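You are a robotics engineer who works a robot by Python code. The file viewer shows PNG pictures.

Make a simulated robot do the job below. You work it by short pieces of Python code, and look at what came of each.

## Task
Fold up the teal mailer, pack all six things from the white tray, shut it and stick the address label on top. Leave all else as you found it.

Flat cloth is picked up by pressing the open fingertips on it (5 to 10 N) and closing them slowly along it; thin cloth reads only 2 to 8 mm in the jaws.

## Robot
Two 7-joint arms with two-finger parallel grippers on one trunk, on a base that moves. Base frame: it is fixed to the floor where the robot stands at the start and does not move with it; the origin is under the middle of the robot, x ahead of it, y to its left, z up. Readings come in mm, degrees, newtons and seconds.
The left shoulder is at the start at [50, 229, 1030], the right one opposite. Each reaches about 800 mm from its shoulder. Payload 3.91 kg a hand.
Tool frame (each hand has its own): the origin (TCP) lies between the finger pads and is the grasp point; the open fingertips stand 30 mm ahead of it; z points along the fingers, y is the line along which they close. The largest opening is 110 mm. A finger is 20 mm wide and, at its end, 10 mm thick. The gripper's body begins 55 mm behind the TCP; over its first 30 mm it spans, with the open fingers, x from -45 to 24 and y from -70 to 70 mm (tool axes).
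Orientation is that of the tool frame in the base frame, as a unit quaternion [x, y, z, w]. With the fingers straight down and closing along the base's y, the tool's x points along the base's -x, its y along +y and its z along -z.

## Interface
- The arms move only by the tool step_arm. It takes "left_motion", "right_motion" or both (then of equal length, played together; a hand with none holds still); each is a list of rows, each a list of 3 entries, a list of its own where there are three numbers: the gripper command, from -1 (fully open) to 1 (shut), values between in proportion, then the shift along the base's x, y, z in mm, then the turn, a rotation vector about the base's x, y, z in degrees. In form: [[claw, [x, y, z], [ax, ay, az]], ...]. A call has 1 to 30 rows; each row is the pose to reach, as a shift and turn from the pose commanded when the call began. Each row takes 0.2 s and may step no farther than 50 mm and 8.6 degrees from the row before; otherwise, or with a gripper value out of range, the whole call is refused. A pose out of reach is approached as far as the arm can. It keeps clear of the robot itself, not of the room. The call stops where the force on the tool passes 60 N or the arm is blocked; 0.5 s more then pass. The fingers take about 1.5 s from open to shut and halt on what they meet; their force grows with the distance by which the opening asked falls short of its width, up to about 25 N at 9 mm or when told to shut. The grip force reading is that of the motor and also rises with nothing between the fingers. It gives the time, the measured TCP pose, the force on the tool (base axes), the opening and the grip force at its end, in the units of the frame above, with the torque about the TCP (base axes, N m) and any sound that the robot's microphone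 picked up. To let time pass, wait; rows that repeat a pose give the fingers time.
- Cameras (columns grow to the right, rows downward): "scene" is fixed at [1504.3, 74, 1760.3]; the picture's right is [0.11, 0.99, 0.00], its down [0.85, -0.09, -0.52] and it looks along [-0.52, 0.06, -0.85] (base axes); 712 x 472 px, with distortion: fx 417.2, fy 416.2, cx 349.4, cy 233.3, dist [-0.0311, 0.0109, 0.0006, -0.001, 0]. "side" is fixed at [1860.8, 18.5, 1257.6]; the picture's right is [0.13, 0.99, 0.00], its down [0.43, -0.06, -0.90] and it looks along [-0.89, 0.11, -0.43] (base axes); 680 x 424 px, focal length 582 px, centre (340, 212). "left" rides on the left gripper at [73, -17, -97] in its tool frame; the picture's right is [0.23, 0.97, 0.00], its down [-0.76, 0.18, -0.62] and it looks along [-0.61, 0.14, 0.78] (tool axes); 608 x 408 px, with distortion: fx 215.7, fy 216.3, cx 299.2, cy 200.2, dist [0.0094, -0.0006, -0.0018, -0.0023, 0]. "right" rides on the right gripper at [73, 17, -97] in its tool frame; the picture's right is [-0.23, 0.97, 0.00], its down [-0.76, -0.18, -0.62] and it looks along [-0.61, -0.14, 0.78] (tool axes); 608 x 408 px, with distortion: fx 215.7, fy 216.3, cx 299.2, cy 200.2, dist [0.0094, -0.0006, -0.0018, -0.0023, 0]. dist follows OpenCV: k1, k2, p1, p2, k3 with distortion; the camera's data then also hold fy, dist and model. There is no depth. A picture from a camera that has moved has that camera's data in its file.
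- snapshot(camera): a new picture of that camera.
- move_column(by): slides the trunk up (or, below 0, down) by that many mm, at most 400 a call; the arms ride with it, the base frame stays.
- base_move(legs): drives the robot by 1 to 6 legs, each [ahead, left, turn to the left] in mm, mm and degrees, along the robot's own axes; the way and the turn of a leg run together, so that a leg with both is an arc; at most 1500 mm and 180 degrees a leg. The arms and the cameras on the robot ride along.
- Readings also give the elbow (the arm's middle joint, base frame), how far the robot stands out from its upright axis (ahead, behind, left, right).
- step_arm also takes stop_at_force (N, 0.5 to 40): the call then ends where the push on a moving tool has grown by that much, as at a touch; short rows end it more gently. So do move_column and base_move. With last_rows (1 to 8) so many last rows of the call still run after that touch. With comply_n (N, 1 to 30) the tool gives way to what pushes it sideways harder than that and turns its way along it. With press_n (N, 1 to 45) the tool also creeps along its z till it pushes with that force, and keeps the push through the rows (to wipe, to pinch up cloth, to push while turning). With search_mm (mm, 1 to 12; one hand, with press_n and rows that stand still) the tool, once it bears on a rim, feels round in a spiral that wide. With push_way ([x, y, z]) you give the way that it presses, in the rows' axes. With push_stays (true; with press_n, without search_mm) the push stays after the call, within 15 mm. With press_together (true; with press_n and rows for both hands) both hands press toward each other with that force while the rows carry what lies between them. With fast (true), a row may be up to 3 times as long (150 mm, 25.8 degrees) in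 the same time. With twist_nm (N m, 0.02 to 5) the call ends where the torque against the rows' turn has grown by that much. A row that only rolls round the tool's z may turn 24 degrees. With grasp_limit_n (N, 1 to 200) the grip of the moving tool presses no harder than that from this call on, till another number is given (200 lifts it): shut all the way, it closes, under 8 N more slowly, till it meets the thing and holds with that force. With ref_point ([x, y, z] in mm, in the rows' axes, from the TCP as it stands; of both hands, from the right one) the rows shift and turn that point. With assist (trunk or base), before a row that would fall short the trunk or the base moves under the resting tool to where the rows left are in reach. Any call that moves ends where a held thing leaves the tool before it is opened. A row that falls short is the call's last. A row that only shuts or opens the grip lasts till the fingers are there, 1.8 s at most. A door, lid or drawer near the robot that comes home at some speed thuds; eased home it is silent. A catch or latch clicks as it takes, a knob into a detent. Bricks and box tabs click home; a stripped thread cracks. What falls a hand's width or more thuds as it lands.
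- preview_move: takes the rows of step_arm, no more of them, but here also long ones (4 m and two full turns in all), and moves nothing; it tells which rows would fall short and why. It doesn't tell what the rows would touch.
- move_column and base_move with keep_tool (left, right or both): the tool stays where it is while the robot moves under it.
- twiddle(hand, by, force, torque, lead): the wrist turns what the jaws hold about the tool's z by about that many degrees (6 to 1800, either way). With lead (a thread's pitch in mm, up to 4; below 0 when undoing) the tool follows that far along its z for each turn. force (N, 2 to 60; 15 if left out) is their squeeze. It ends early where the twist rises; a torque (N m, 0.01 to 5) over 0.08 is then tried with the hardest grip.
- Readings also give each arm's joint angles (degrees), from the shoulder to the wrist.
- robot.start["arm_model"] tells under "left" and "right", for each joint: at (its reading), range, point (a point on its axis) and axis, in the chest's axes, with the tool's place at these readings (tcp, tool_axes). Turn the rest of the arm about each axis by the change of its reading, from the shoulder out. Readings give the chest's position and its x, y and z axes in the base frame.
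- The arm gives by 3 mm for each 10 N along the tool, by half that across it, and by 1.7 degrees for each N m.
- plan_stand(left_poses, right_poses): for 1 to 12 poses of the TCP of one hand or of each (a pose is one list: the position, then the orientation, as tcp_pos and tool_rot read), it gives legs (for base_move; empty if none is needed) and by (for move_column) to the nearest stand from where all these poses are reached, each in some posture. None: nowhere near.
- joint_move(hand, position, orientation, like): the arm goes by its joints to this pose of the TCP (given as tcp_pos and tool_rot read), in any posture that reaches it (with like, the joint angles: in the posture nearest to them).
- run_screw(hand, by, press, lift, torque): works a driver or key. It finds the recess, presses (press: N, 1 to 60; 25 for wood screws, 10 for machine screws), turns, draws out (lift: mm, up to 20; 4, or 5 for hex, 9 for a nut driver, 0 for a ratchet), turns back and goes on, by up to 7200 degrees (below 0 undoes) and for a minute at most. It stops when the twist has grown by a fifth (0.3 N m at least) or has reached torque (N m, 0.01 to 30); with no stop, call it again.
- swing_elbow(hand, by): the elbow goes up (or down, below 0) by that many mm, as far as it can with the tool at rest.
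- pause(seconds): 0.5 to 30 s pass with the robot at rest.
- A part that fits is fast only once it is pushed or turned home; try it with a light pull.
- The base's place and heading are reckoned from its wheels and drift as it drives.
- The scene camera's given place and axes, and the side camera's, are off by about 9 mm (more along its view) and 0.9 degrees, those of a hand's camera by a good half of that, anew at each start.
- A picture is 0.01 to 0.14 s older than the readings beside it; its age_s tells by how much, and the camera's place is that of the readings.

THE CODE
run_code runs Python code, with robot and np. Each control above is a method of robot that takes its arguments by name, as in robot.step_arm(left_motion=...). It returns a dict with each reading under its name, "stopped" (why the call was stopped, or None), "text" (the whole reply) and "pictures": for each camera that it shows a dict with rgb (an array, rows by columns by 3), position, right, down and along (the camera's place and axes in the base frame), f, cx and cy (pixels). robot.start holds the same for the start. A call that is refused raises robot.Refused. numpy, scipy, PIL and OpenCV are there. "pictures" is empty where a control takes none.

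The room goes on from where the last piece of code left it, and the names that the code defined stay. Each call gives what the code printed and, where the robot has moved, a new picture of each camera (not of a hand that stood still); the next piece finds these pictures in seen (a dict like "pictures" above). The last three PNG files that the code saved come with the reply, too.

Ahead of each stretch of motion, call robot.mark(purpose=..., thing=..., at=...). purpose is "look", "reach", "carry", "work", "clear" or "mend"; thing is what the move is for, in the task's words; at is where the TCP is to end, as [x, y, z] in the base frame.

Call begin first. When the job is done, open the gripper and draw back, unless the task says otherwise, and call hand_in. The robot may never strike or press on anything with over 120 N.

Request:
begin()

```text
The code runs in /workdir/runs/start0.
time: 0.0
left_tcp_pos: [422.8, 185.3, 1010.9]
left_tool_rot: [0.001, 1.0, 0.0, 0.0]
left_force: [0.1, -0.1, 0.4]
left_wrist_torque: [-0.01, 0.02, -0.02]
left_grip_width: 109.8
left_gripper_force: 0.1
left_joint angles: [97.4, 41.8, -67.5, 102.8, -77.6, 115.2, -115.1]
left_elbow: [291.9, 421.8, 1067.1]
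right_tcp_pos: [387.4, -156.4, 1002.8]
right_tool_rot: [0.0, 1.0, 0.0, 0.001]
right_force: [0.3, -0.4, 0.6]
right_wrist_torque: [0.03, -0.01, -0.04]
right_grip_width: 109.9
right_gripper_force: 0.0
right_joint angles: [94.8, 39.5, -64.4, 110.7, -75.3, 115.2, -104.7]
right_elbow: [299.5, -412.8, 1059.3]
trunk travel left (down, up): [-250.0, 253.0]
robot x, y, heading: [1.8, 0.3, -0.2]
stands out: [468.0, 295.0, 492.0, 481.0]
chest position: [-0.4, -0.4, 1029.9]
chest axes: [[1.0, 0.0, 0.0], [0.0, 1.0, 0.0], [0.0, 0.0, 1.0]]
at 0 s; pictures: scene, right, left, side
```

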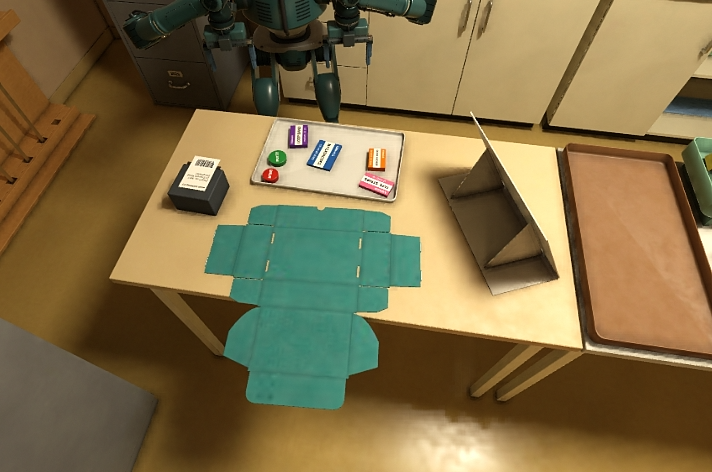

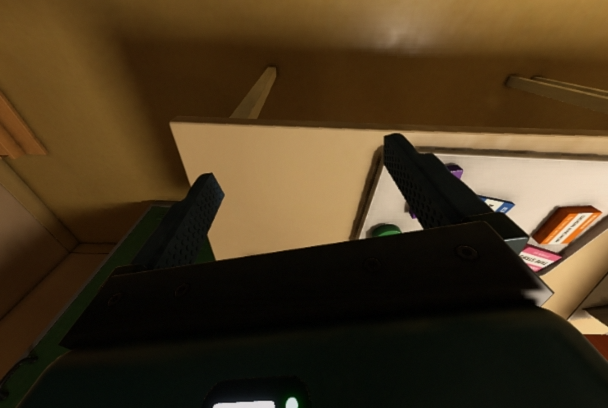

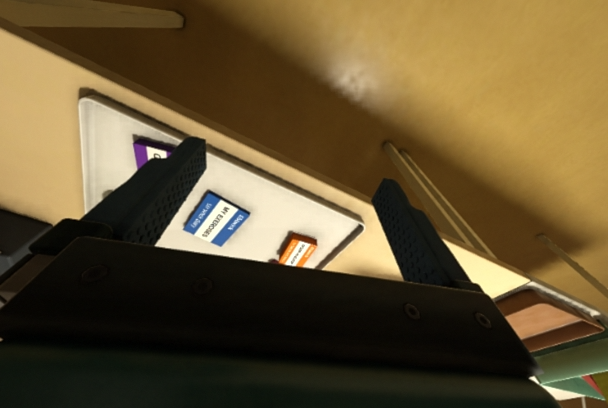

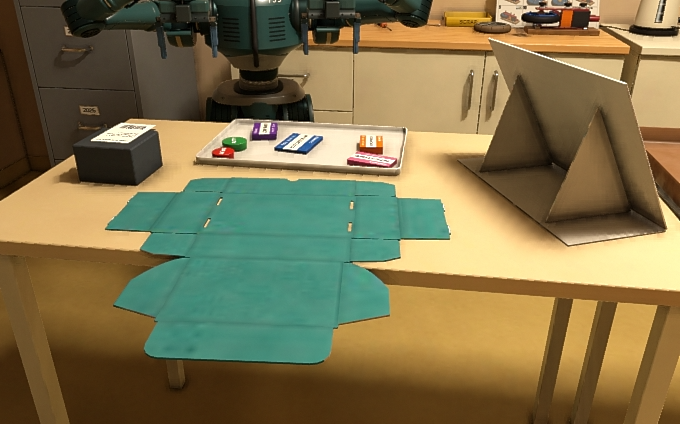

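```python
import numpy as np, cv2
from PIL import Image
S=robot.start
print(S.keys())
P=S['pictures']
for k,v in P.items():
    print(k,{a:(b if a!='rgb' else b.shape) for a,b in v.items()})
print(S['arm_model'])
def crop(p,box,s,name):
    im=Image.fromarray(p['rgb']).crop(box)
    im=im.resize((int(im.width*s),int(im.height*s)),Image.LANCZOS)
    im.save(name)
crop(P['scene'],(150,100,450,420),4,'a.png')
crop(P['side'],(60,100,470,380),3.5,'b.png')
print(S['text'])
```

```text
dict_keys(['stopped', 'text', 'time', 'left_tcp_pos', 'left_tool_rot', 'left_force', 'left_wrist_torque', 'left_grip_width', 'left_gripper_force', 'left_joint angles', 'left_elbow', 'right_tcp_pos', 'right_tool_rot', 'right_force', 'right_wrist_torque', 'right_grip_width', 'right_gripper_force', 'right_joint angles', 'right_elbow', 'trunk travel left (down, up)', 'robot x, y, heading', 'stands out', 'chest position', 'chest axes', 'pictures', 'arm_model'])
scene {'position': array([1504.3,   74. , 1760.3]), 'right': array([0.1104, 0.9939, 0.    ]), 'down': array([ 0.8478, -0.0942, -0.5219]), 'along': array([-0.5187,  0.0576, -0.853 ]), 'f': 417.2, 'cx': 349.4, 'cy': 233.3, 'fy': 416.2, 'dist': array([-0.0311,  0.0109,  0.0006, -0.001 ,  0.    ]), 'model': 'radial', 'age_s': 0.022, 'rgb': (472, 712, 3)}
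right {'position': array([ 312.1, -139.5, 1099.9]), 'right': array([ 2.262e-01,  9.741e-01, -8.000e-04]), 'down': array([ 0.7619, -0.1763,  0.6232]), 'along': array([ 0.6069, -0.1416, -0.782 ]), 'f': 215.7, 'cx': 299.2, 'cy': 200.2, 'fy': 216.3, 'dist': array([ 0.0094, -0.0006, -0.0018, -0.0023,  0.    ]), 'model': 'radial', 'age_s': 0.016, 'rgb': (408, 608, 3)}
left {'position': array([ 350.6,  169.8, 1105.9]), 'right': array([-2.286e-01,  9.735e-01, -9.000e-04]), 'down': array([0.7619, 0.1794, 0.6225]), 'along': array([ 0.6062,  0.1416, -0.7827]), 'f': 215.7, 'cx': 299.2, 'cy': 200.2, 'fy': 216.3, 'dist': array([ 0.0094, -0.0006, -0.0018, -0.0023,  0.    ]), 'model': 'radial', 'age_s': 0.026, 'rgb': (408, 608, 3)}
side {'position': array([1860.8,   18.5, 1257.6]), 'right': array([0.1266, 0.992 , 0.    ]), 'down': array([ 0.4308, -0.055 , -0.9008]), 'along': array([-0.8935,  0.114 , -0.4343]), 'f': 582.5, 'cx': 340.0, 'cy': 212.0, 'age_s': 0.014, 'rgb': (424, 680, 3)}
{'left': {'at': [97.38, 41.8, -67.55, 102.81, -77.57, 115.16, -115.09], 'range': [[-66.0, 170.0], [-23.0, 147.0], [-147.0, 147.0], [2.0, 144.0], [-164.0, 164.0], [-115.0, 115.0], [-172.0, 172.0]], 'point': [[50.0, 164.6, 0.0], [50.0, 229.0, 0.0], [118.8, 291.0, 8.9], [290.4, 421.9, 38.8], [344.2, 353.1, 83.5], [422.5, 185.9, 170.3], [422.5, 185.9, 115.3]], 'axis': [[0.0, -1.0, 0.0], [-0.1284, 0.0, 0.9917], [-0.7393, -0.6666, -0.0957], [0.3711, -0.2847, -0.8839], [-0.3841, 0.8196, -0.4252], [0.9055, 0.4243, 0.0], [0.0, 0.0001, 1.0]], 'slides': [False, False, False, False, False, False, False], 'tcp': [422.5, 185.9, -19.7], 'tool_axes': [[-1.0, -0.0003, 0.0], [-0.0003, 1.0, -0.0001], [0.0, -0.0001, -1.0]]}, 'right': {'at': [94.84, 39.46, -64.4, 110.66, -75.29, 115.16, -104.65], 'range': [[-66.0, 170.0], [-23.0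, 147.0], [-147.0, 147.0], [2.0, 144.0], [-164.0, 164.0], [-115.0, 115.0], [-172.0, 172.0]], 'point': [[50.0, -164.6, 0.0], [50.0, -229.0, 0.0], [121.5, -288.1, 6.1], [299.2, -412.1, 29.8], [339.3, -335.0, 75.2], [386.0, -156.3, 161.9], [386.0, -156.3, 106.9]], 'axis': [[0.0, -1.0, 0.0], [0.0843, 0.0, -0.9964], [0.7694, -0.6355, 0.0651], [-0.3496, -0.3336, 0.8755], [0.2289, 0.8757, 0.4251], [-0.9675, 0.2529, 0.0], [0.0, 0.0, -1.0]], 'slides': [False, False, False, False, False, False, False], 'tcp': [386.0, -156.4, -28.1], 'tool_axes': [[-1.0, -0.0001, 0.0], [-0.0001, 1.0, 0.0], [0.0, 0.0, -1.0]]}}
time: 0.0
left_tcp_pos: [422.8, 185.3, 1010.9]
left_tool_rot: [0.001, 1.0, 0.0, 0.0]
left_force: [0.1, -0.1, 0.4]
left_wrist_torque: [-0.01, 0.02, -0.02]
left_grip_width: 109.8
left_gripper_force: 0.1
left_joint angles: [97.4, 41.8, -67.5, 102.8, -77.6, 115.2, -115.1]
left_elbow: [291.9, 421.8, 1067.1]
right_tcp_pos: [387.4, -156.4, 1002.8]
right_tool_rot: [0.0, 1.0, 0.0, 0.001]
right_force: [0.3, -0.4, 0.6]
right_wrist_torque: [0.03, -0.01, -0.04]
right_grip_width: 109.9
right_gripper_force: 0.0
right_joint angles: [94.8, 39.5, -64.4, 110.7, -75.3, 115.2, -104.7]
right_elbow: [299.5, -412.8, 1059.3]
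trunk travel left (down, up): [-250.0, 253.0]
robot x, y, heading: [1.8, 0.3, -0.2]
stands out: [468.0, 295.0, 492.0, 481.0]
chest position: [-0.4, -0.4, 1029.9]
chest axes: [[1.0, 0.0, 0.0], [0.0, 1.0, 0.0], [0.0, 0.0, 1.0]]
at 0 s; pictures: a.png, b.png
```

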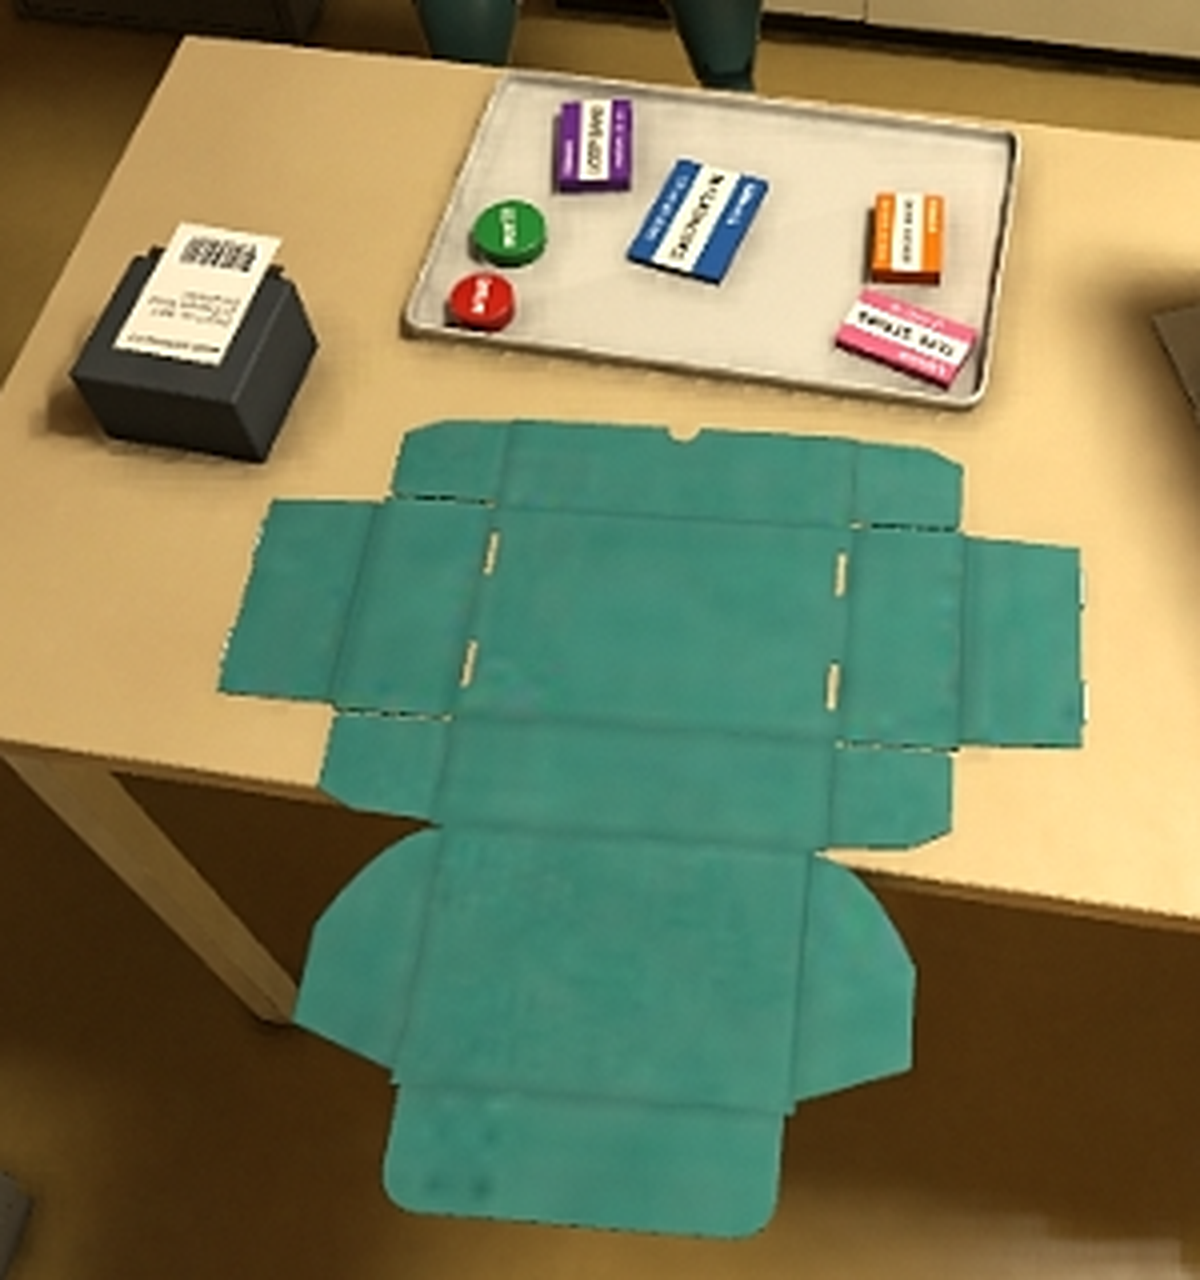

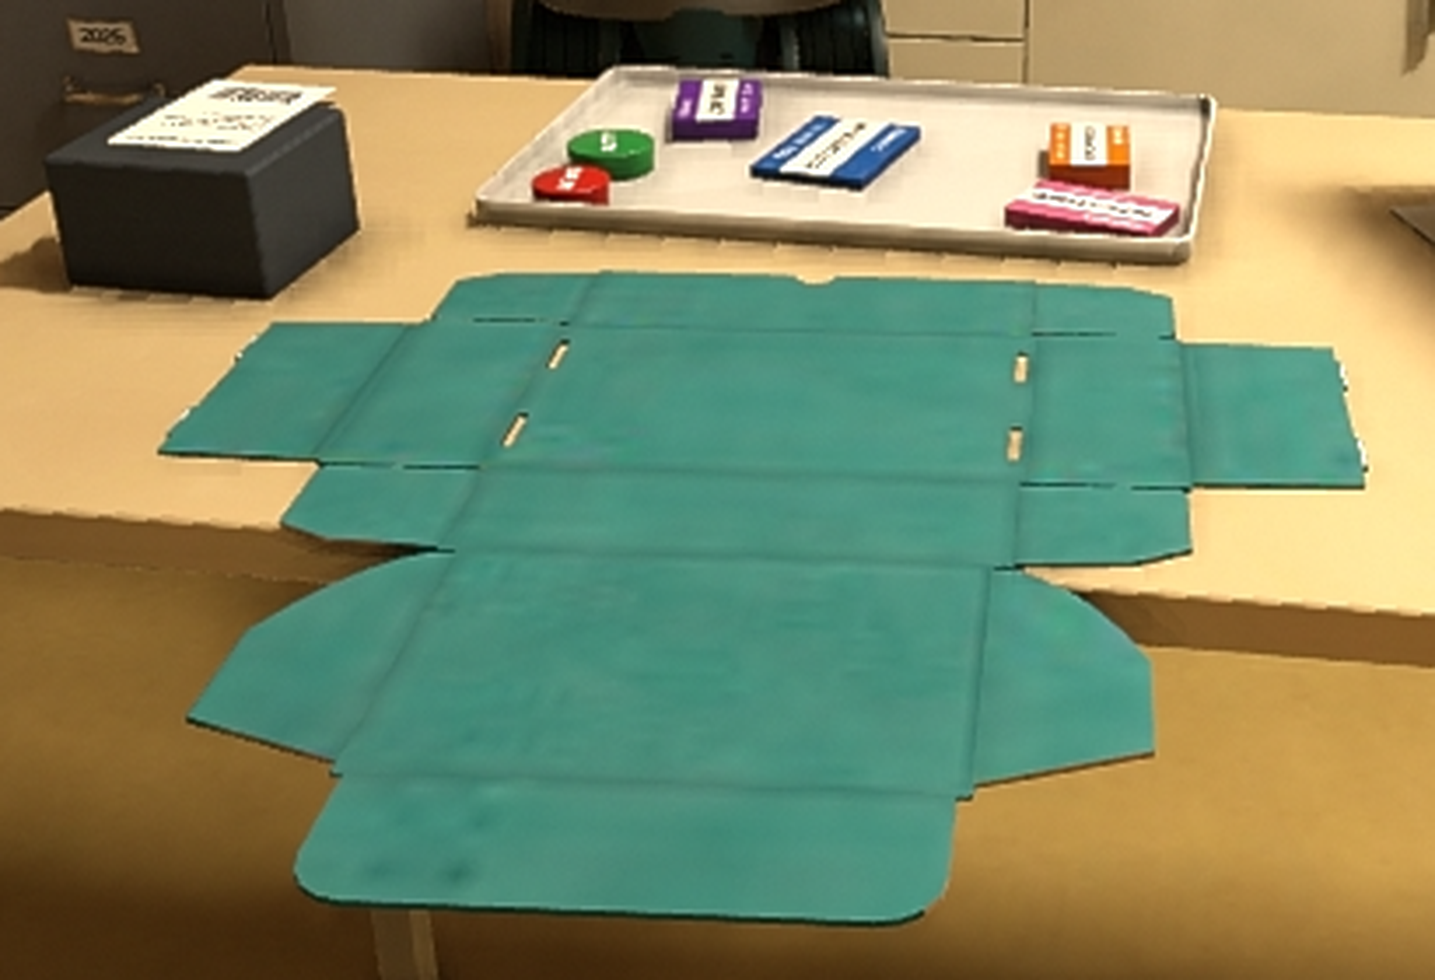

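```python
from scipy.spatial.transform import Rotation as Rot
from scipy.optimize import least_squares
np.set_printoptions(precision=1,suppress=True,linewidth=160)
def Kd(p):
    K=np.array([[p['f'],0,p['cx']],[0,p.get('fy',p['f']),p['cy']],[0,0,1.]])
    return K,np.array(p.get('dist',np.zeros(5)),float)
def Rc(p): return np.array([p['right'],p['down'],p['along']],float)
def ray(p,uv):
    K,d=Kd(p)
    n=cv2.undistortPoints(np.array(uv,float).reshape(1,1,2),K,d).ravel()
    v=Rc(p).T@np.array([n[0],n[1],1.]); return np.array(p['position'],float),v/np.linalg.norm(v)
def proj(p,X):
    K,d=Kd(p); X=np.atleast_2d(np.array(X,float))
    Y=(X-p['position'])@Rc(p).T
    return cv2.projectPoints(Y,np.zeros(3),np.zeros(3),K,d)[0].reshape(-1,2)
def onz(p,uv,z):
    o,v=ray(p,uv); return o+v*(z-o[2])/v[2]
def tri(*obs):
    A=np.zeros((3,3));b=np.zeros(3);rs=[]
    for p,uv in obs:
        o,v=ray(p,uv);M=np.eye(3)-np.outer(v,v);A+=M;b+=M@o;rs.append((o,M))
    X=np.linalg.solve(A,b);return X,[round(float(np.linalg.norm(M@(X-o))),1) for o,M in rs]
fa=lambda u,v:(150+u/4-.5,100+v/4-.5)
fb=lambda u,v:(60+u/3.5-.5,100+v/3.5-.5)
pairs={'innerR_near':((272,500),(273,323)),'innerR_far':((218,691),(160,451)),'innerL_near':((1080,549),(1333,348)),'innerL_far':((1082,747),(1365,486)),
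'slotR1':((491,553),(558,354)),'slotR2':((468,663),(514,430)),'slotL1':((841,574),(1021,367)),'slotL2':((833,686),(1015,444)),
'notch':((684,441),(815,283)),'dustR':((294,1019),(188,718)),'dustL':((911,1068),(1154,752)),'lidR':((392,1081),(332,772)),'lidL':((794,1112),(973,797)),
'tableC':((184,37),(246,66)),'label_fr':((115,349),(108,141)),'label_fl':((222,365),(241,150)),'label_nr':((181,223),(206,81)),'label_nl':((281,237),(336,88)),
'blk_fr':((73,373),(46,160)),'blk_fl':((238,405),(250,173)),'blk_flb':((264,462),(268,297)),
'green':((508,228),(611,141)),'red':((482,297),(571,179)),'blue':((698,217),(836,148)),'purple':((596,140),(719,99)),'orange':((909,232),(1090,145)),'pink':((908,333),(1094,204))}
for k,(a,b) in pairs.items():
    print(k,*tri((P['scene'],fa(*a)),(P['side'],fb(*b))))
crop(P['left'],(0,0,608,408),2.3,'a.png')
crop(P['right'],(0,0,608,408),2.3,'b.png')
```

```text
innerR_near [ 881.  -210.8  842.2] [6.2, 6.2]
innerR_far [1018.  -235.7  841.5] [5.4, 5.4]
innerL_near [974.9 310.3 841.3] [4.0, 4.0]
innerL_far [1110.3  285.3  838.1] [3.5, 3.5]
slotR1 [937.6 -67.1 842.6] [5.0, 5.0]
slotR2 [1014.5  -82.6  840.5] [4.9, 4.9]
slotL1 [976.2 154.9 840.6] [4.3, 4.3]
slotL2 [1053.9  140.6  839.1] [4.0, 4.0]
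notch [864.   62.2 843. ] [5.2, 5.2]
dustR [1224.7 -180.9  836.9] [4.9, 4.9]
dustL [1287.   155.8  836. ] [3.4, 3.4]
lidR [1264.3 -125.7  837.1] [4.1, 4.1]
lidL [1303.1   90.   834.9] [3.3, 3.3]
tableC [ 433.6 -305.9  846.7] [8.3, 8.3]
label_fr [ 803.1 -296.   915.7] [6.8, 6.8]
label_fl [ 823.1 -226.3  914.7] [6.3, 6.3]
label_nr [ 697.6 -266.2  914.4] [9.6, 9.6]
label_nl [ 717.6 -194.9  914. ] [6.4, 6.4]
blk_fr [ 815.9 -323.6  910.8] [7.5, 7.5]
blk_fl [ 854.7 -215.4  912.9] [7.0, 7.0]
blk_flb [ 851.5 -217.6  844.3] [6.8, 6.8]
green [681.5 -48.5 864.8] [5.4, 5.4]
red [741.6 -68.4 863.1] [6.0, 6.0]
blue [674.7  86.2 852.5] [6.0, 6.0]
purple [599.8  16.9 862.7] [6.1, 6.1]
orange [713.3 235.3 861.2] [4.9, 4.9]
pink [799.8 222.3 856.2] [4.8, 4.8]
at 0 s; pictures: a.png, b.png
```

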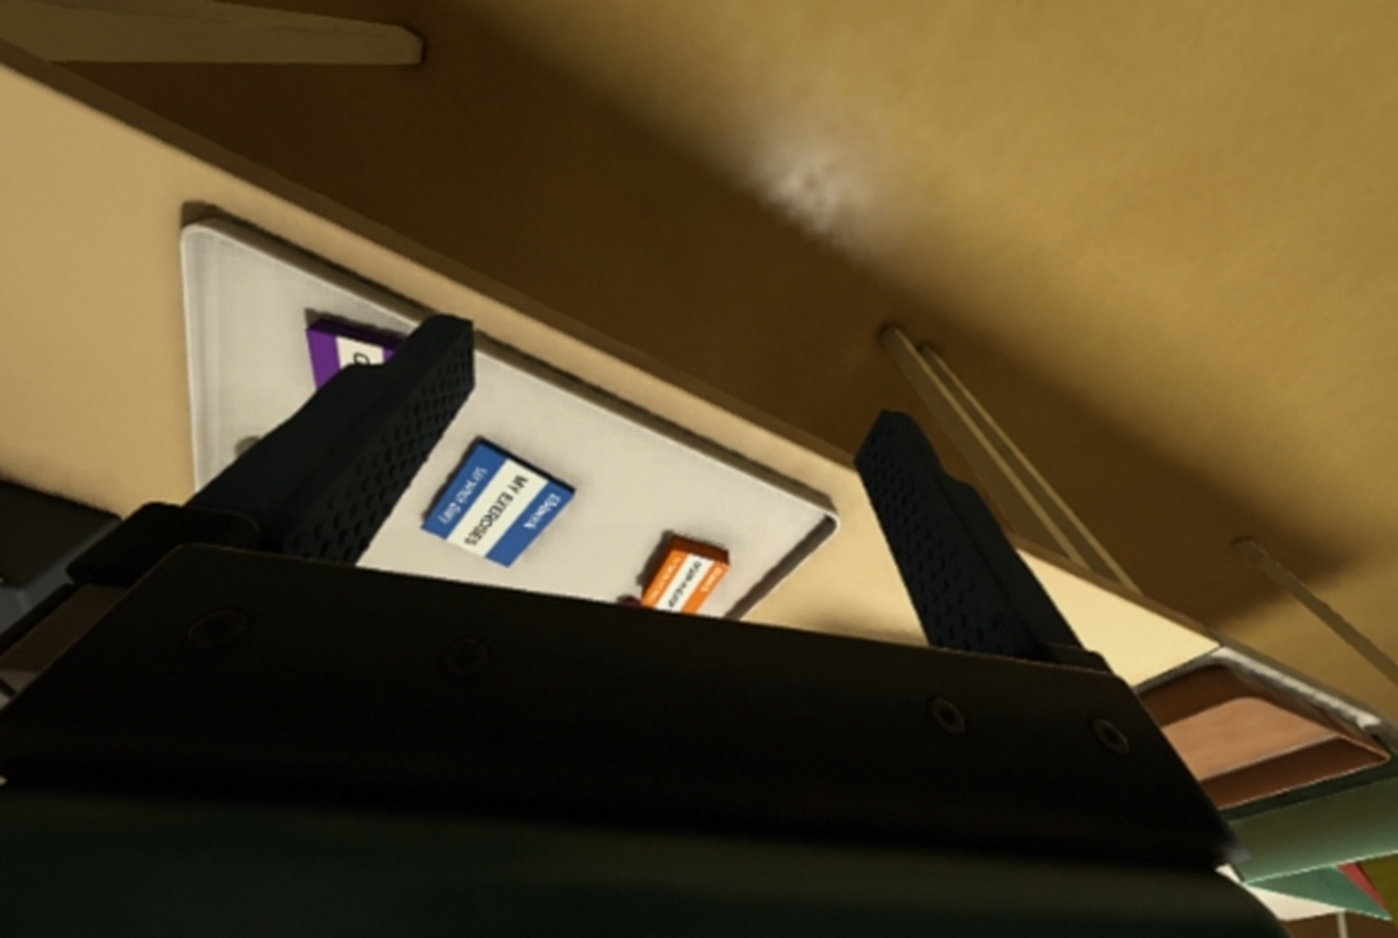

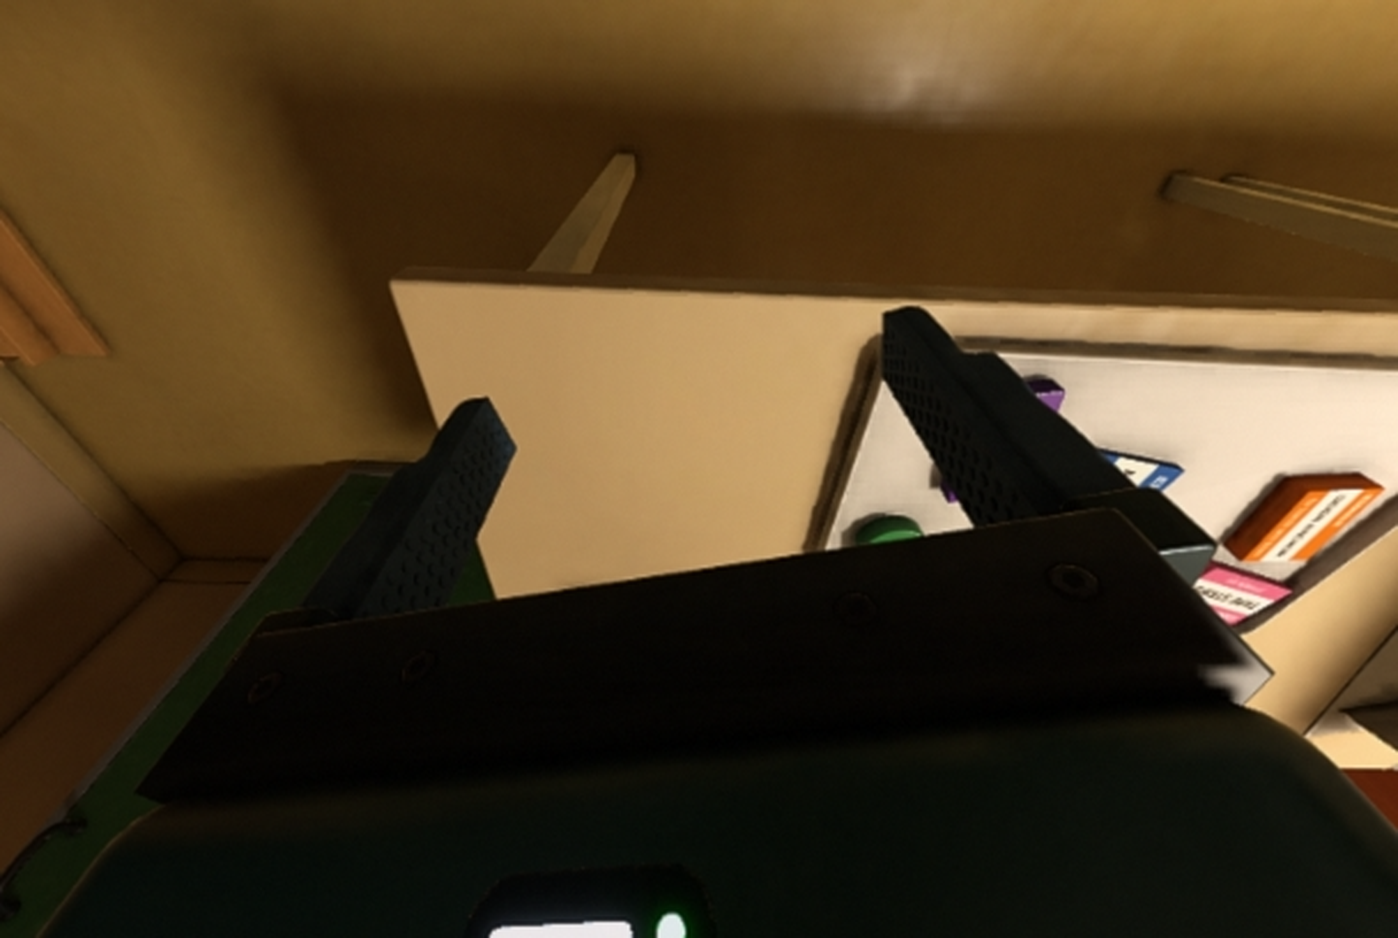

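```python
crop(P['scene'],(100,0,460,160),4,'a.png')
crop(P['side'],(60,0,460,150),3.6,'b.png')
crop(P['side'],(430,20,680,270),4.5,'c.png')
print(robot.plan_stand(left_poses=[[1010,160,880,0,1,0,0]],right_poses=[[970,-80,880,0,1,0,0]]))
print([m for m in dir(robot) if not m.startswith('_')])
for k,uv in dict(nr=(196,109),fr=(110,279),fl=(581,349),nl=(555,146)).items():
    print(k,onz(P['scene'],uv,840))
```

```text
{'stopped': None, 'text': 'legs: None\nby: None', 'legs': None, 'by': None, 'pictures': {}}
['Refused', 'start']
nr [ 427.6 -298.2  840. ]
fr [1010.3 -459.1  840. ]
fl [1303.2  616.8  840. ]
nl [706.7 783.5 840. ]
at 0 s; pictures: scene, side, a.png, b.png, c.png
```

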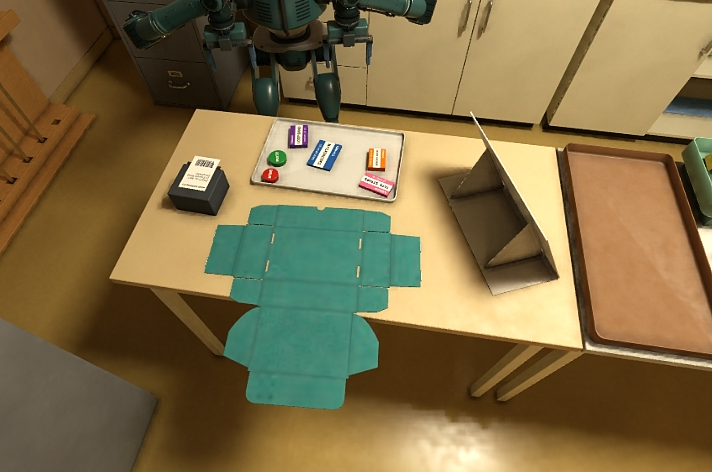

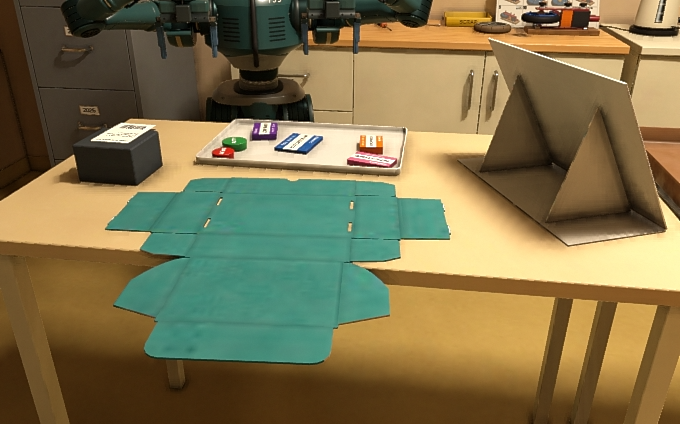

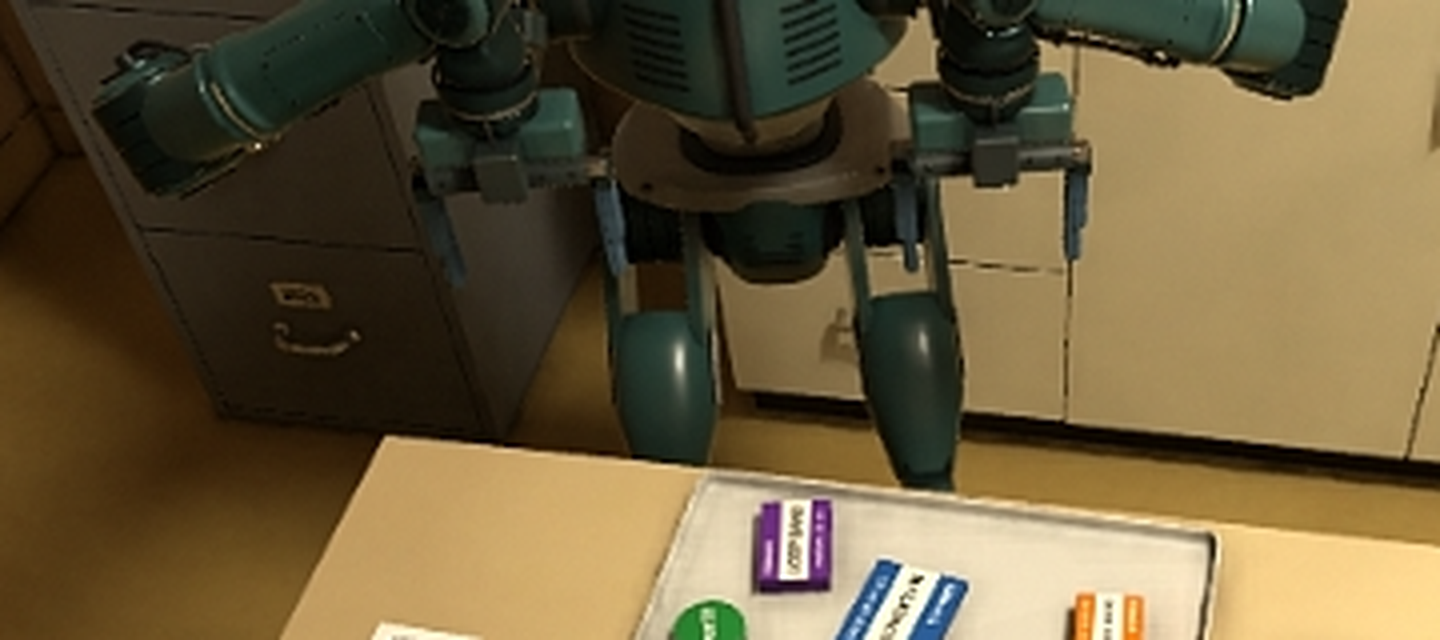

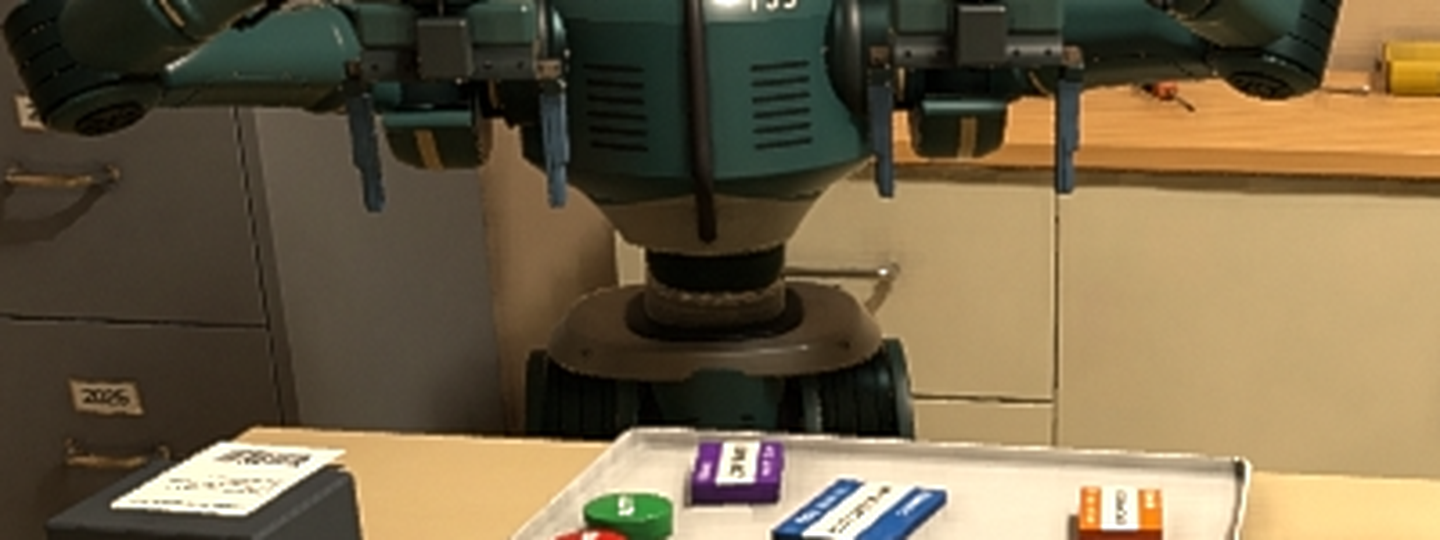

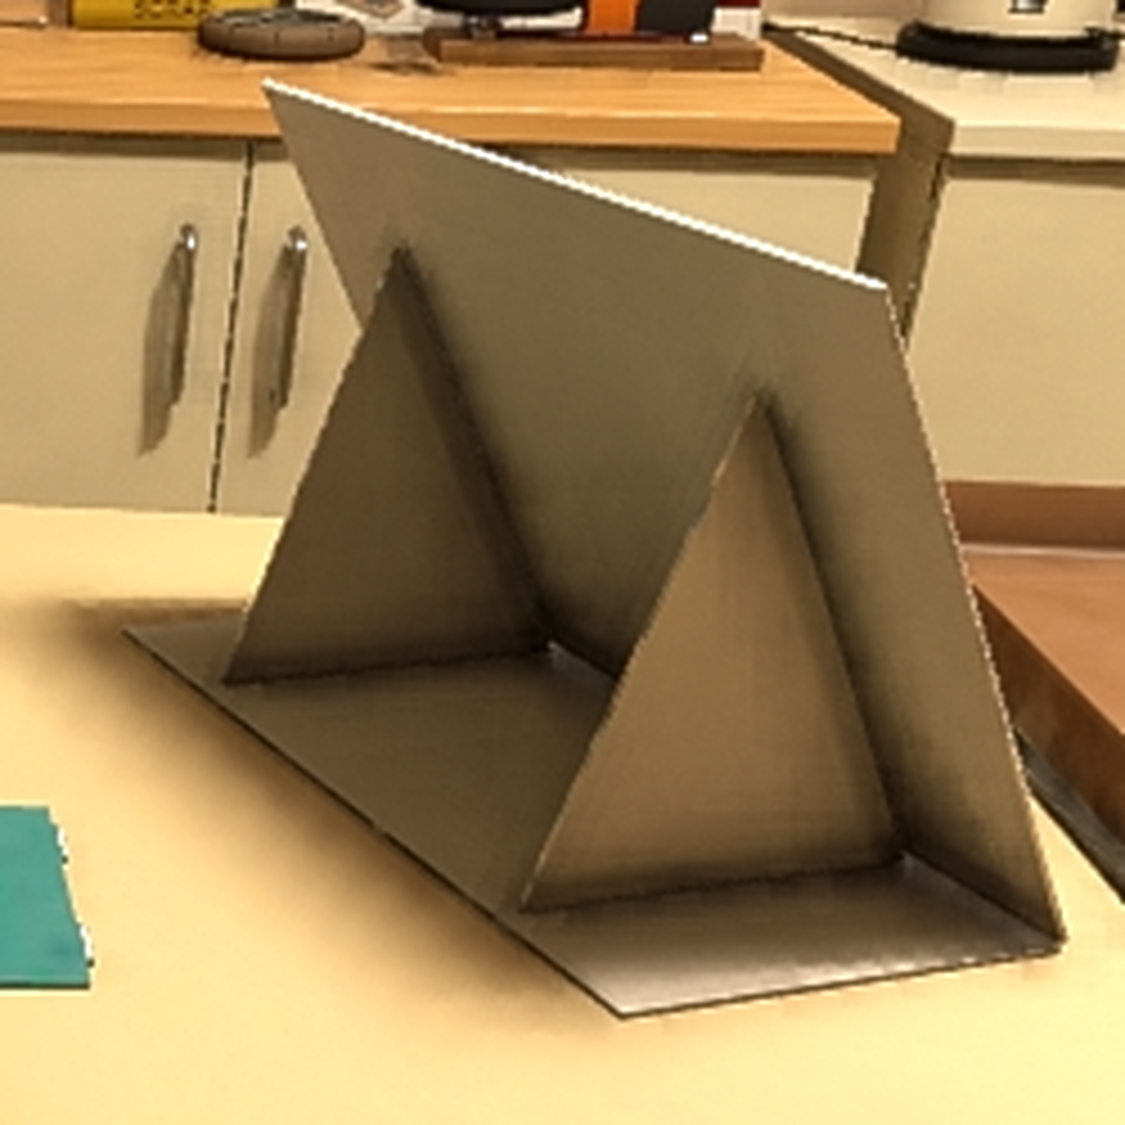

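```python
ga=lambda u,v:(100+u/4-.5,v/4-.5)
gb=lambda u,v:(60+u/3.6-.5,v/3.6-.5)
for k,(a,b) in {'rib':((750,142),(708,240)),'screwR':((648,187),(587,352)),'screwL':((880,171),(846,345)),'plate':((765,203),(720,372)),
  'RtipR':((457,286),(375,211)),'RtipL':((617,276),(557,207)),'LtipR':((912,270),(886,196)),'LtipL':((1074,260),(1066,192)),'belt':((740,118),(700,197)),'ring':((763,176),(716,338))}.items():
    print(k,*tri((P['scene'],ga(*a)),(P['side'],gb(*b))))
for x in (700,750,800,850,900,950,1000,1050):
    r=robot.plan_stand(left_poses=[[x,160,880,0,1,0,0]],right_poses=[[x,-80,880,0,1,0,0]])
    print(x,r['legs'],r['by'])
```

```text
rib [176.4   1.  912.1] [7.3, 7.3]
screwR [  52.1 -108.1  793.9] [8.9, 8.9]
screwL [ 50.8 113.2 792.9] [7.7, 7.7]
plate [ 63.6   2.1 776. ] [6.8, 6.8]
RtipR [ 450.4 -206.5  991.8] [6.7, 6.7]
RtipL [453.6 -91.7 992.4] [6.1, 6.1]
LtipR [ 481.2  119.5 1000. ] [5.6, 5.6]
LtipL [ 483.2  236.2 1000.3] [4.9, 4.9]
belt [201.5  -3.  950.1] [7.0, 7.0]
ring [ 66.2   2.1 806.3] [8.4, 8.4]
700 [[225.0, 0.0, 0.0]] 0.0
750 [[300.0, 75.0, 0.0]] 0.0
800 [[300.0, 75.0, 0.0]] 0.0
850 [[375.0, 225.0, 0.0], [0.0, 0.0, -15.0]] 0.0
900 [[375.0, 225.0, 0.0], [0.0, 0.0, -15.0]] 0.0
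950 None None
1000 None None
1050 None None
at 0 s; pictures: scene, side
```

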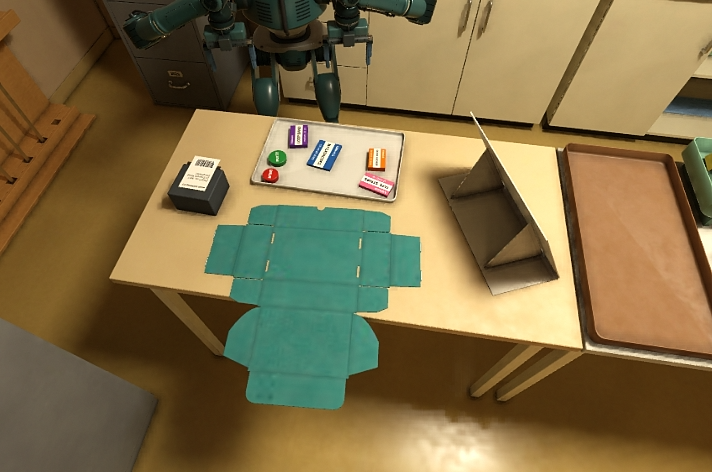

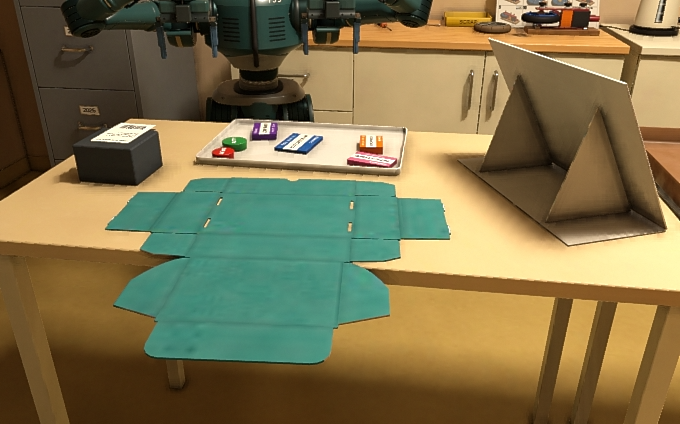

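```python
from PIL import ImageDraw
def gcrop(p,box,s,name=None,step=10,gamma=1.0,pts=None,lines=None):
    rgb=p['rgb']
    if gamma!=1: rgb=(255*(rgb/255.)**gamma).astype(np.uint8)
    im=Image.fromarray(rgb).crop(box)
    im=im.resize((int(im.width*s),int(im.height*s)),Image.BICUBIC)
    d=ImageDraw.Draw(im)
    T=lambda u,v:((u-box[0]+.5)*s,(v-box[1]+.5)*s)
    if step:
      for u in range((box[0]//step+1)*step,box[2],step):
        x=T(u,0)[0]; d.line([x,0,x,8],fill=(255,255,0)); d.text((x-8,9),str(u),fill=(255,255,0))
      for v in range((box[1]//step+1)*step,box[3],step):
        y=T(0,v)[1]; d.line([0,y,8,y],fill=(255,255,0)); d.text((10,y-5),str(v),fill=(255,255,0))
    if pts is not None:
        for u,v in pts:
            x,y=T(u,v); d.ellipse([x-2.5,y-2.5,x+2.5,y+2.5],outline=(255,0,0))
    if lines is not None:
        for L in lines: d.line([T(*q) for q in L],fill=(255,0,0))
    if name: im.save(name)
    return im
def stack(ims,name,horiz=False):
    if horiz:
        W=sum(i.width for i in ims);H=max(i.height for i in ims)
    else:
        W=max(i.width for i in ims);H=sum(i.height for i in ims)
    o=Image.new('RGB',(W,H));k=0
    for i in ims:
        o.paste(i,(k,0) if horiz else (0,k));k+=i.width if horiz else i.height
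    o.save(name)
def avg(cam,n=6):
    ps=[robot.snapshot(camera=cam)['pictures'][cam] for _ in range(n)]
    p=dict(ps[-1]);p['rgb']=np.mean([q['rgb'] for q in ps],0).round().astype(np.uint8);return p
P0={c:avg(c,4) for c in ('scene','side','left','right')}
stack([gcrop(P0['scene'],(245,110,415,210),8),gcrop(P0['side'],(220,112,390,176),8)],'a.png')
stack([gcrop(P0['left'],(125,125,325,275),6)],'b.png')
stack([gcrop(P0['scene'],(200,25,380,85),7,gamma=.6),gcrop(P0['side'],(150,10,370,70),6,gamma=.6)],'c.png')
```

```text
at 0 s; pictures: a.png, b.png, c.png
```

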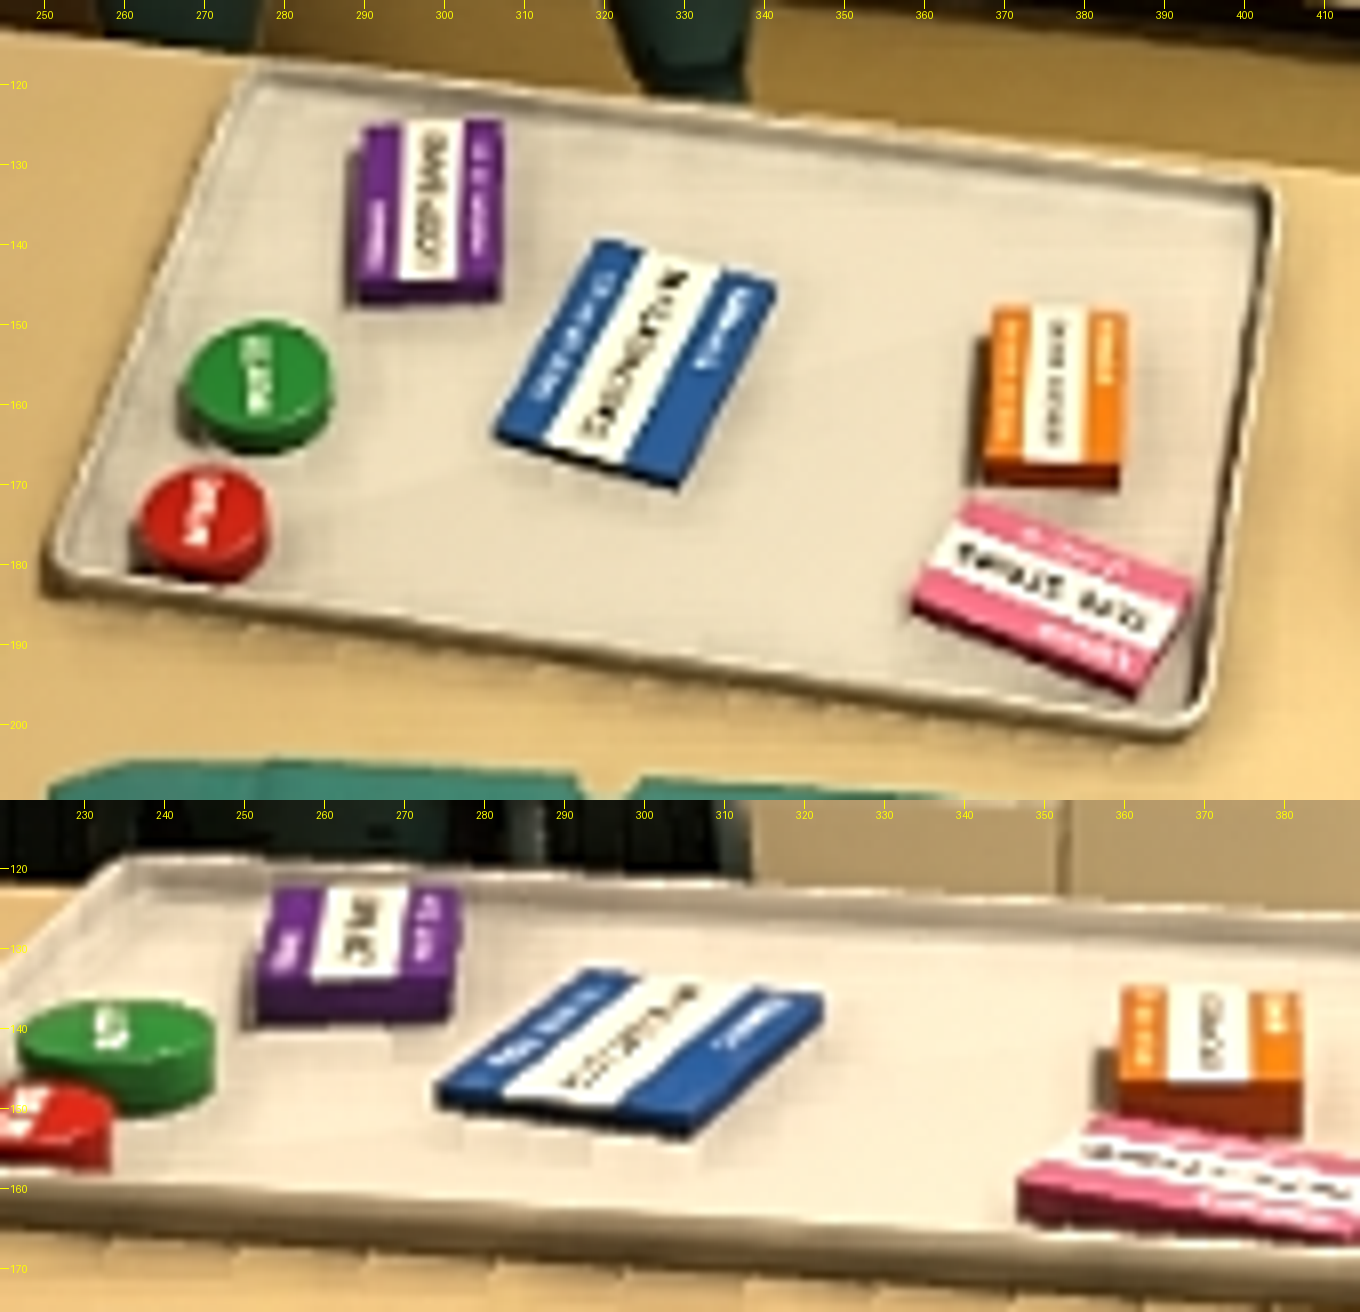

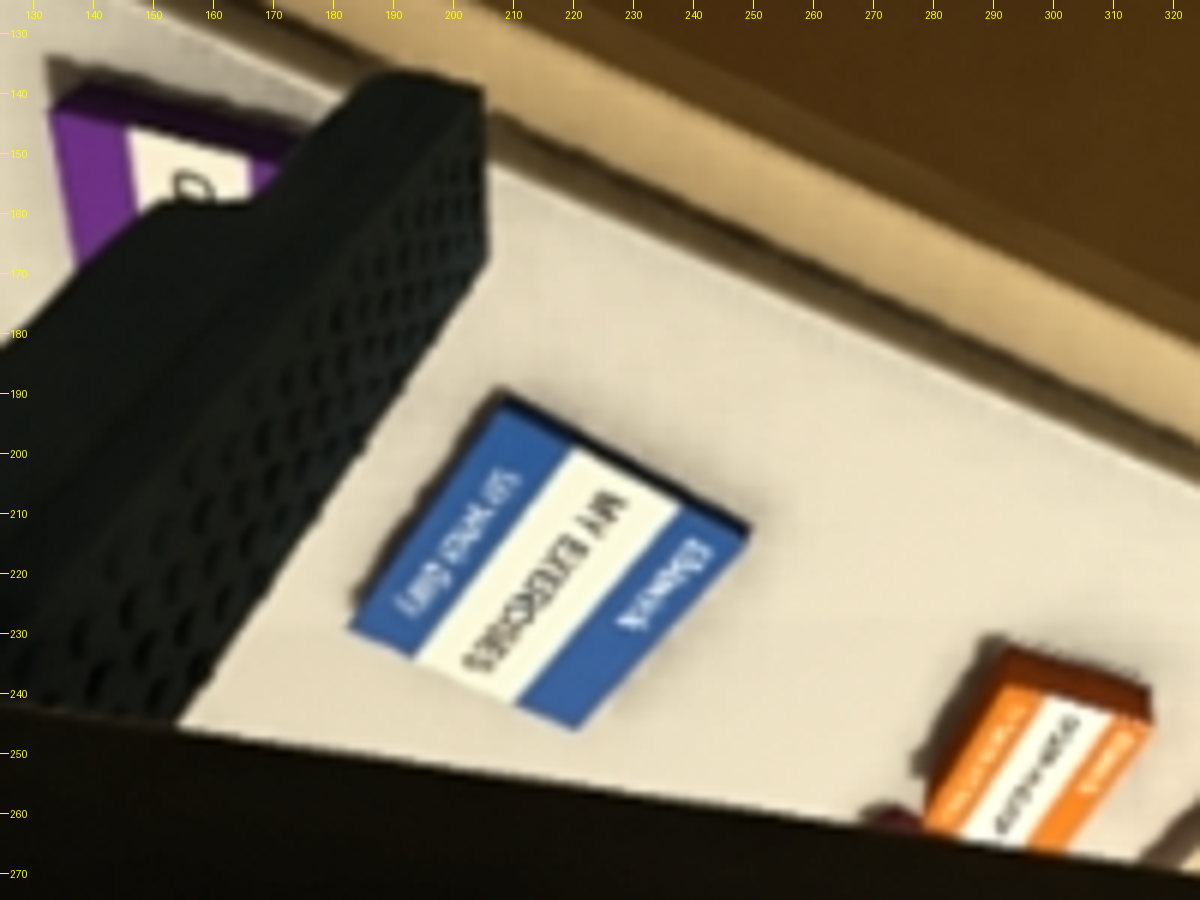

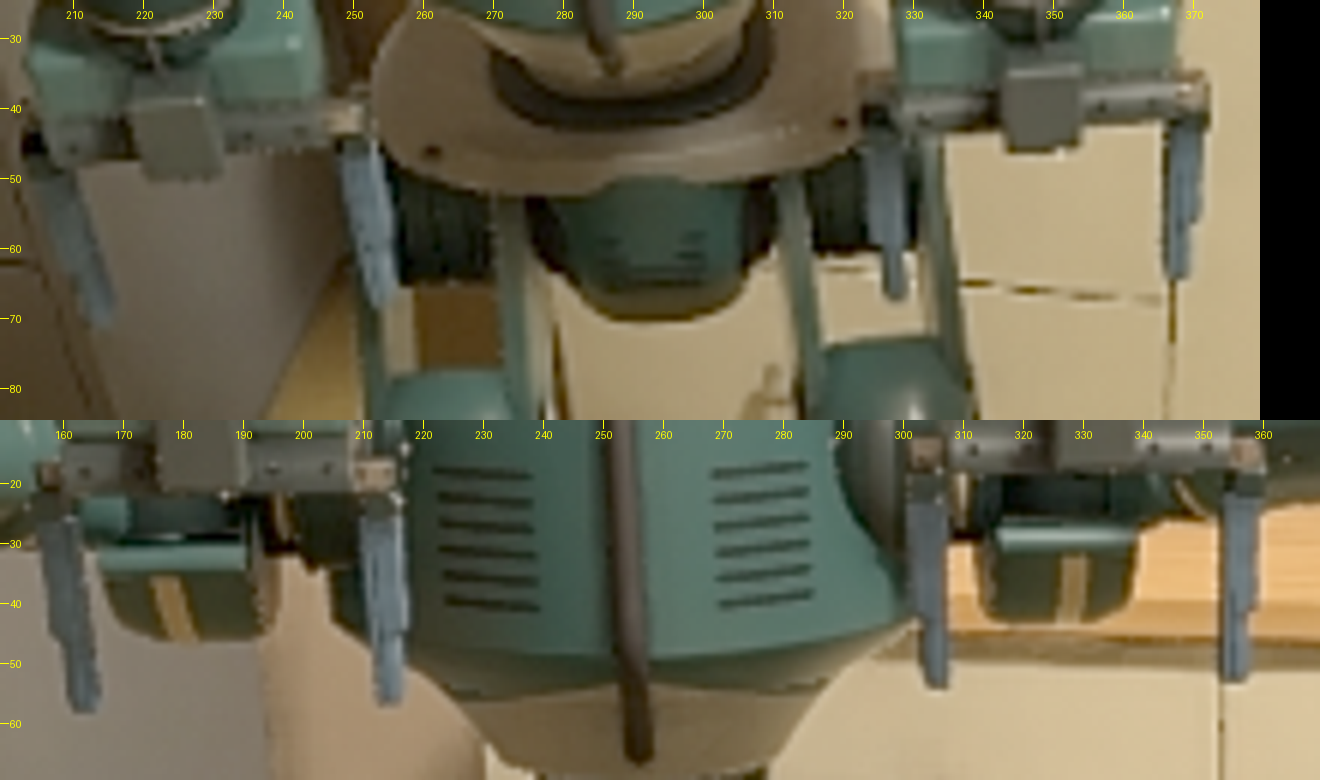

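```python
stack([gcrop(P0['right'],(470,180,608,280),8),gcrop(P0['right'],(160,110,260,150),8)],'a.png')
stack([gcrop(P0['scene'],(195,195,435,330),6,gamma=1.3)],'b.png')
stack([gcrop(P0['scene'],(210,295,390,420),7,gamma=1.3)],'c.png')
```

```text
at 0 s; pictures: a.png, b.png, c.png
```

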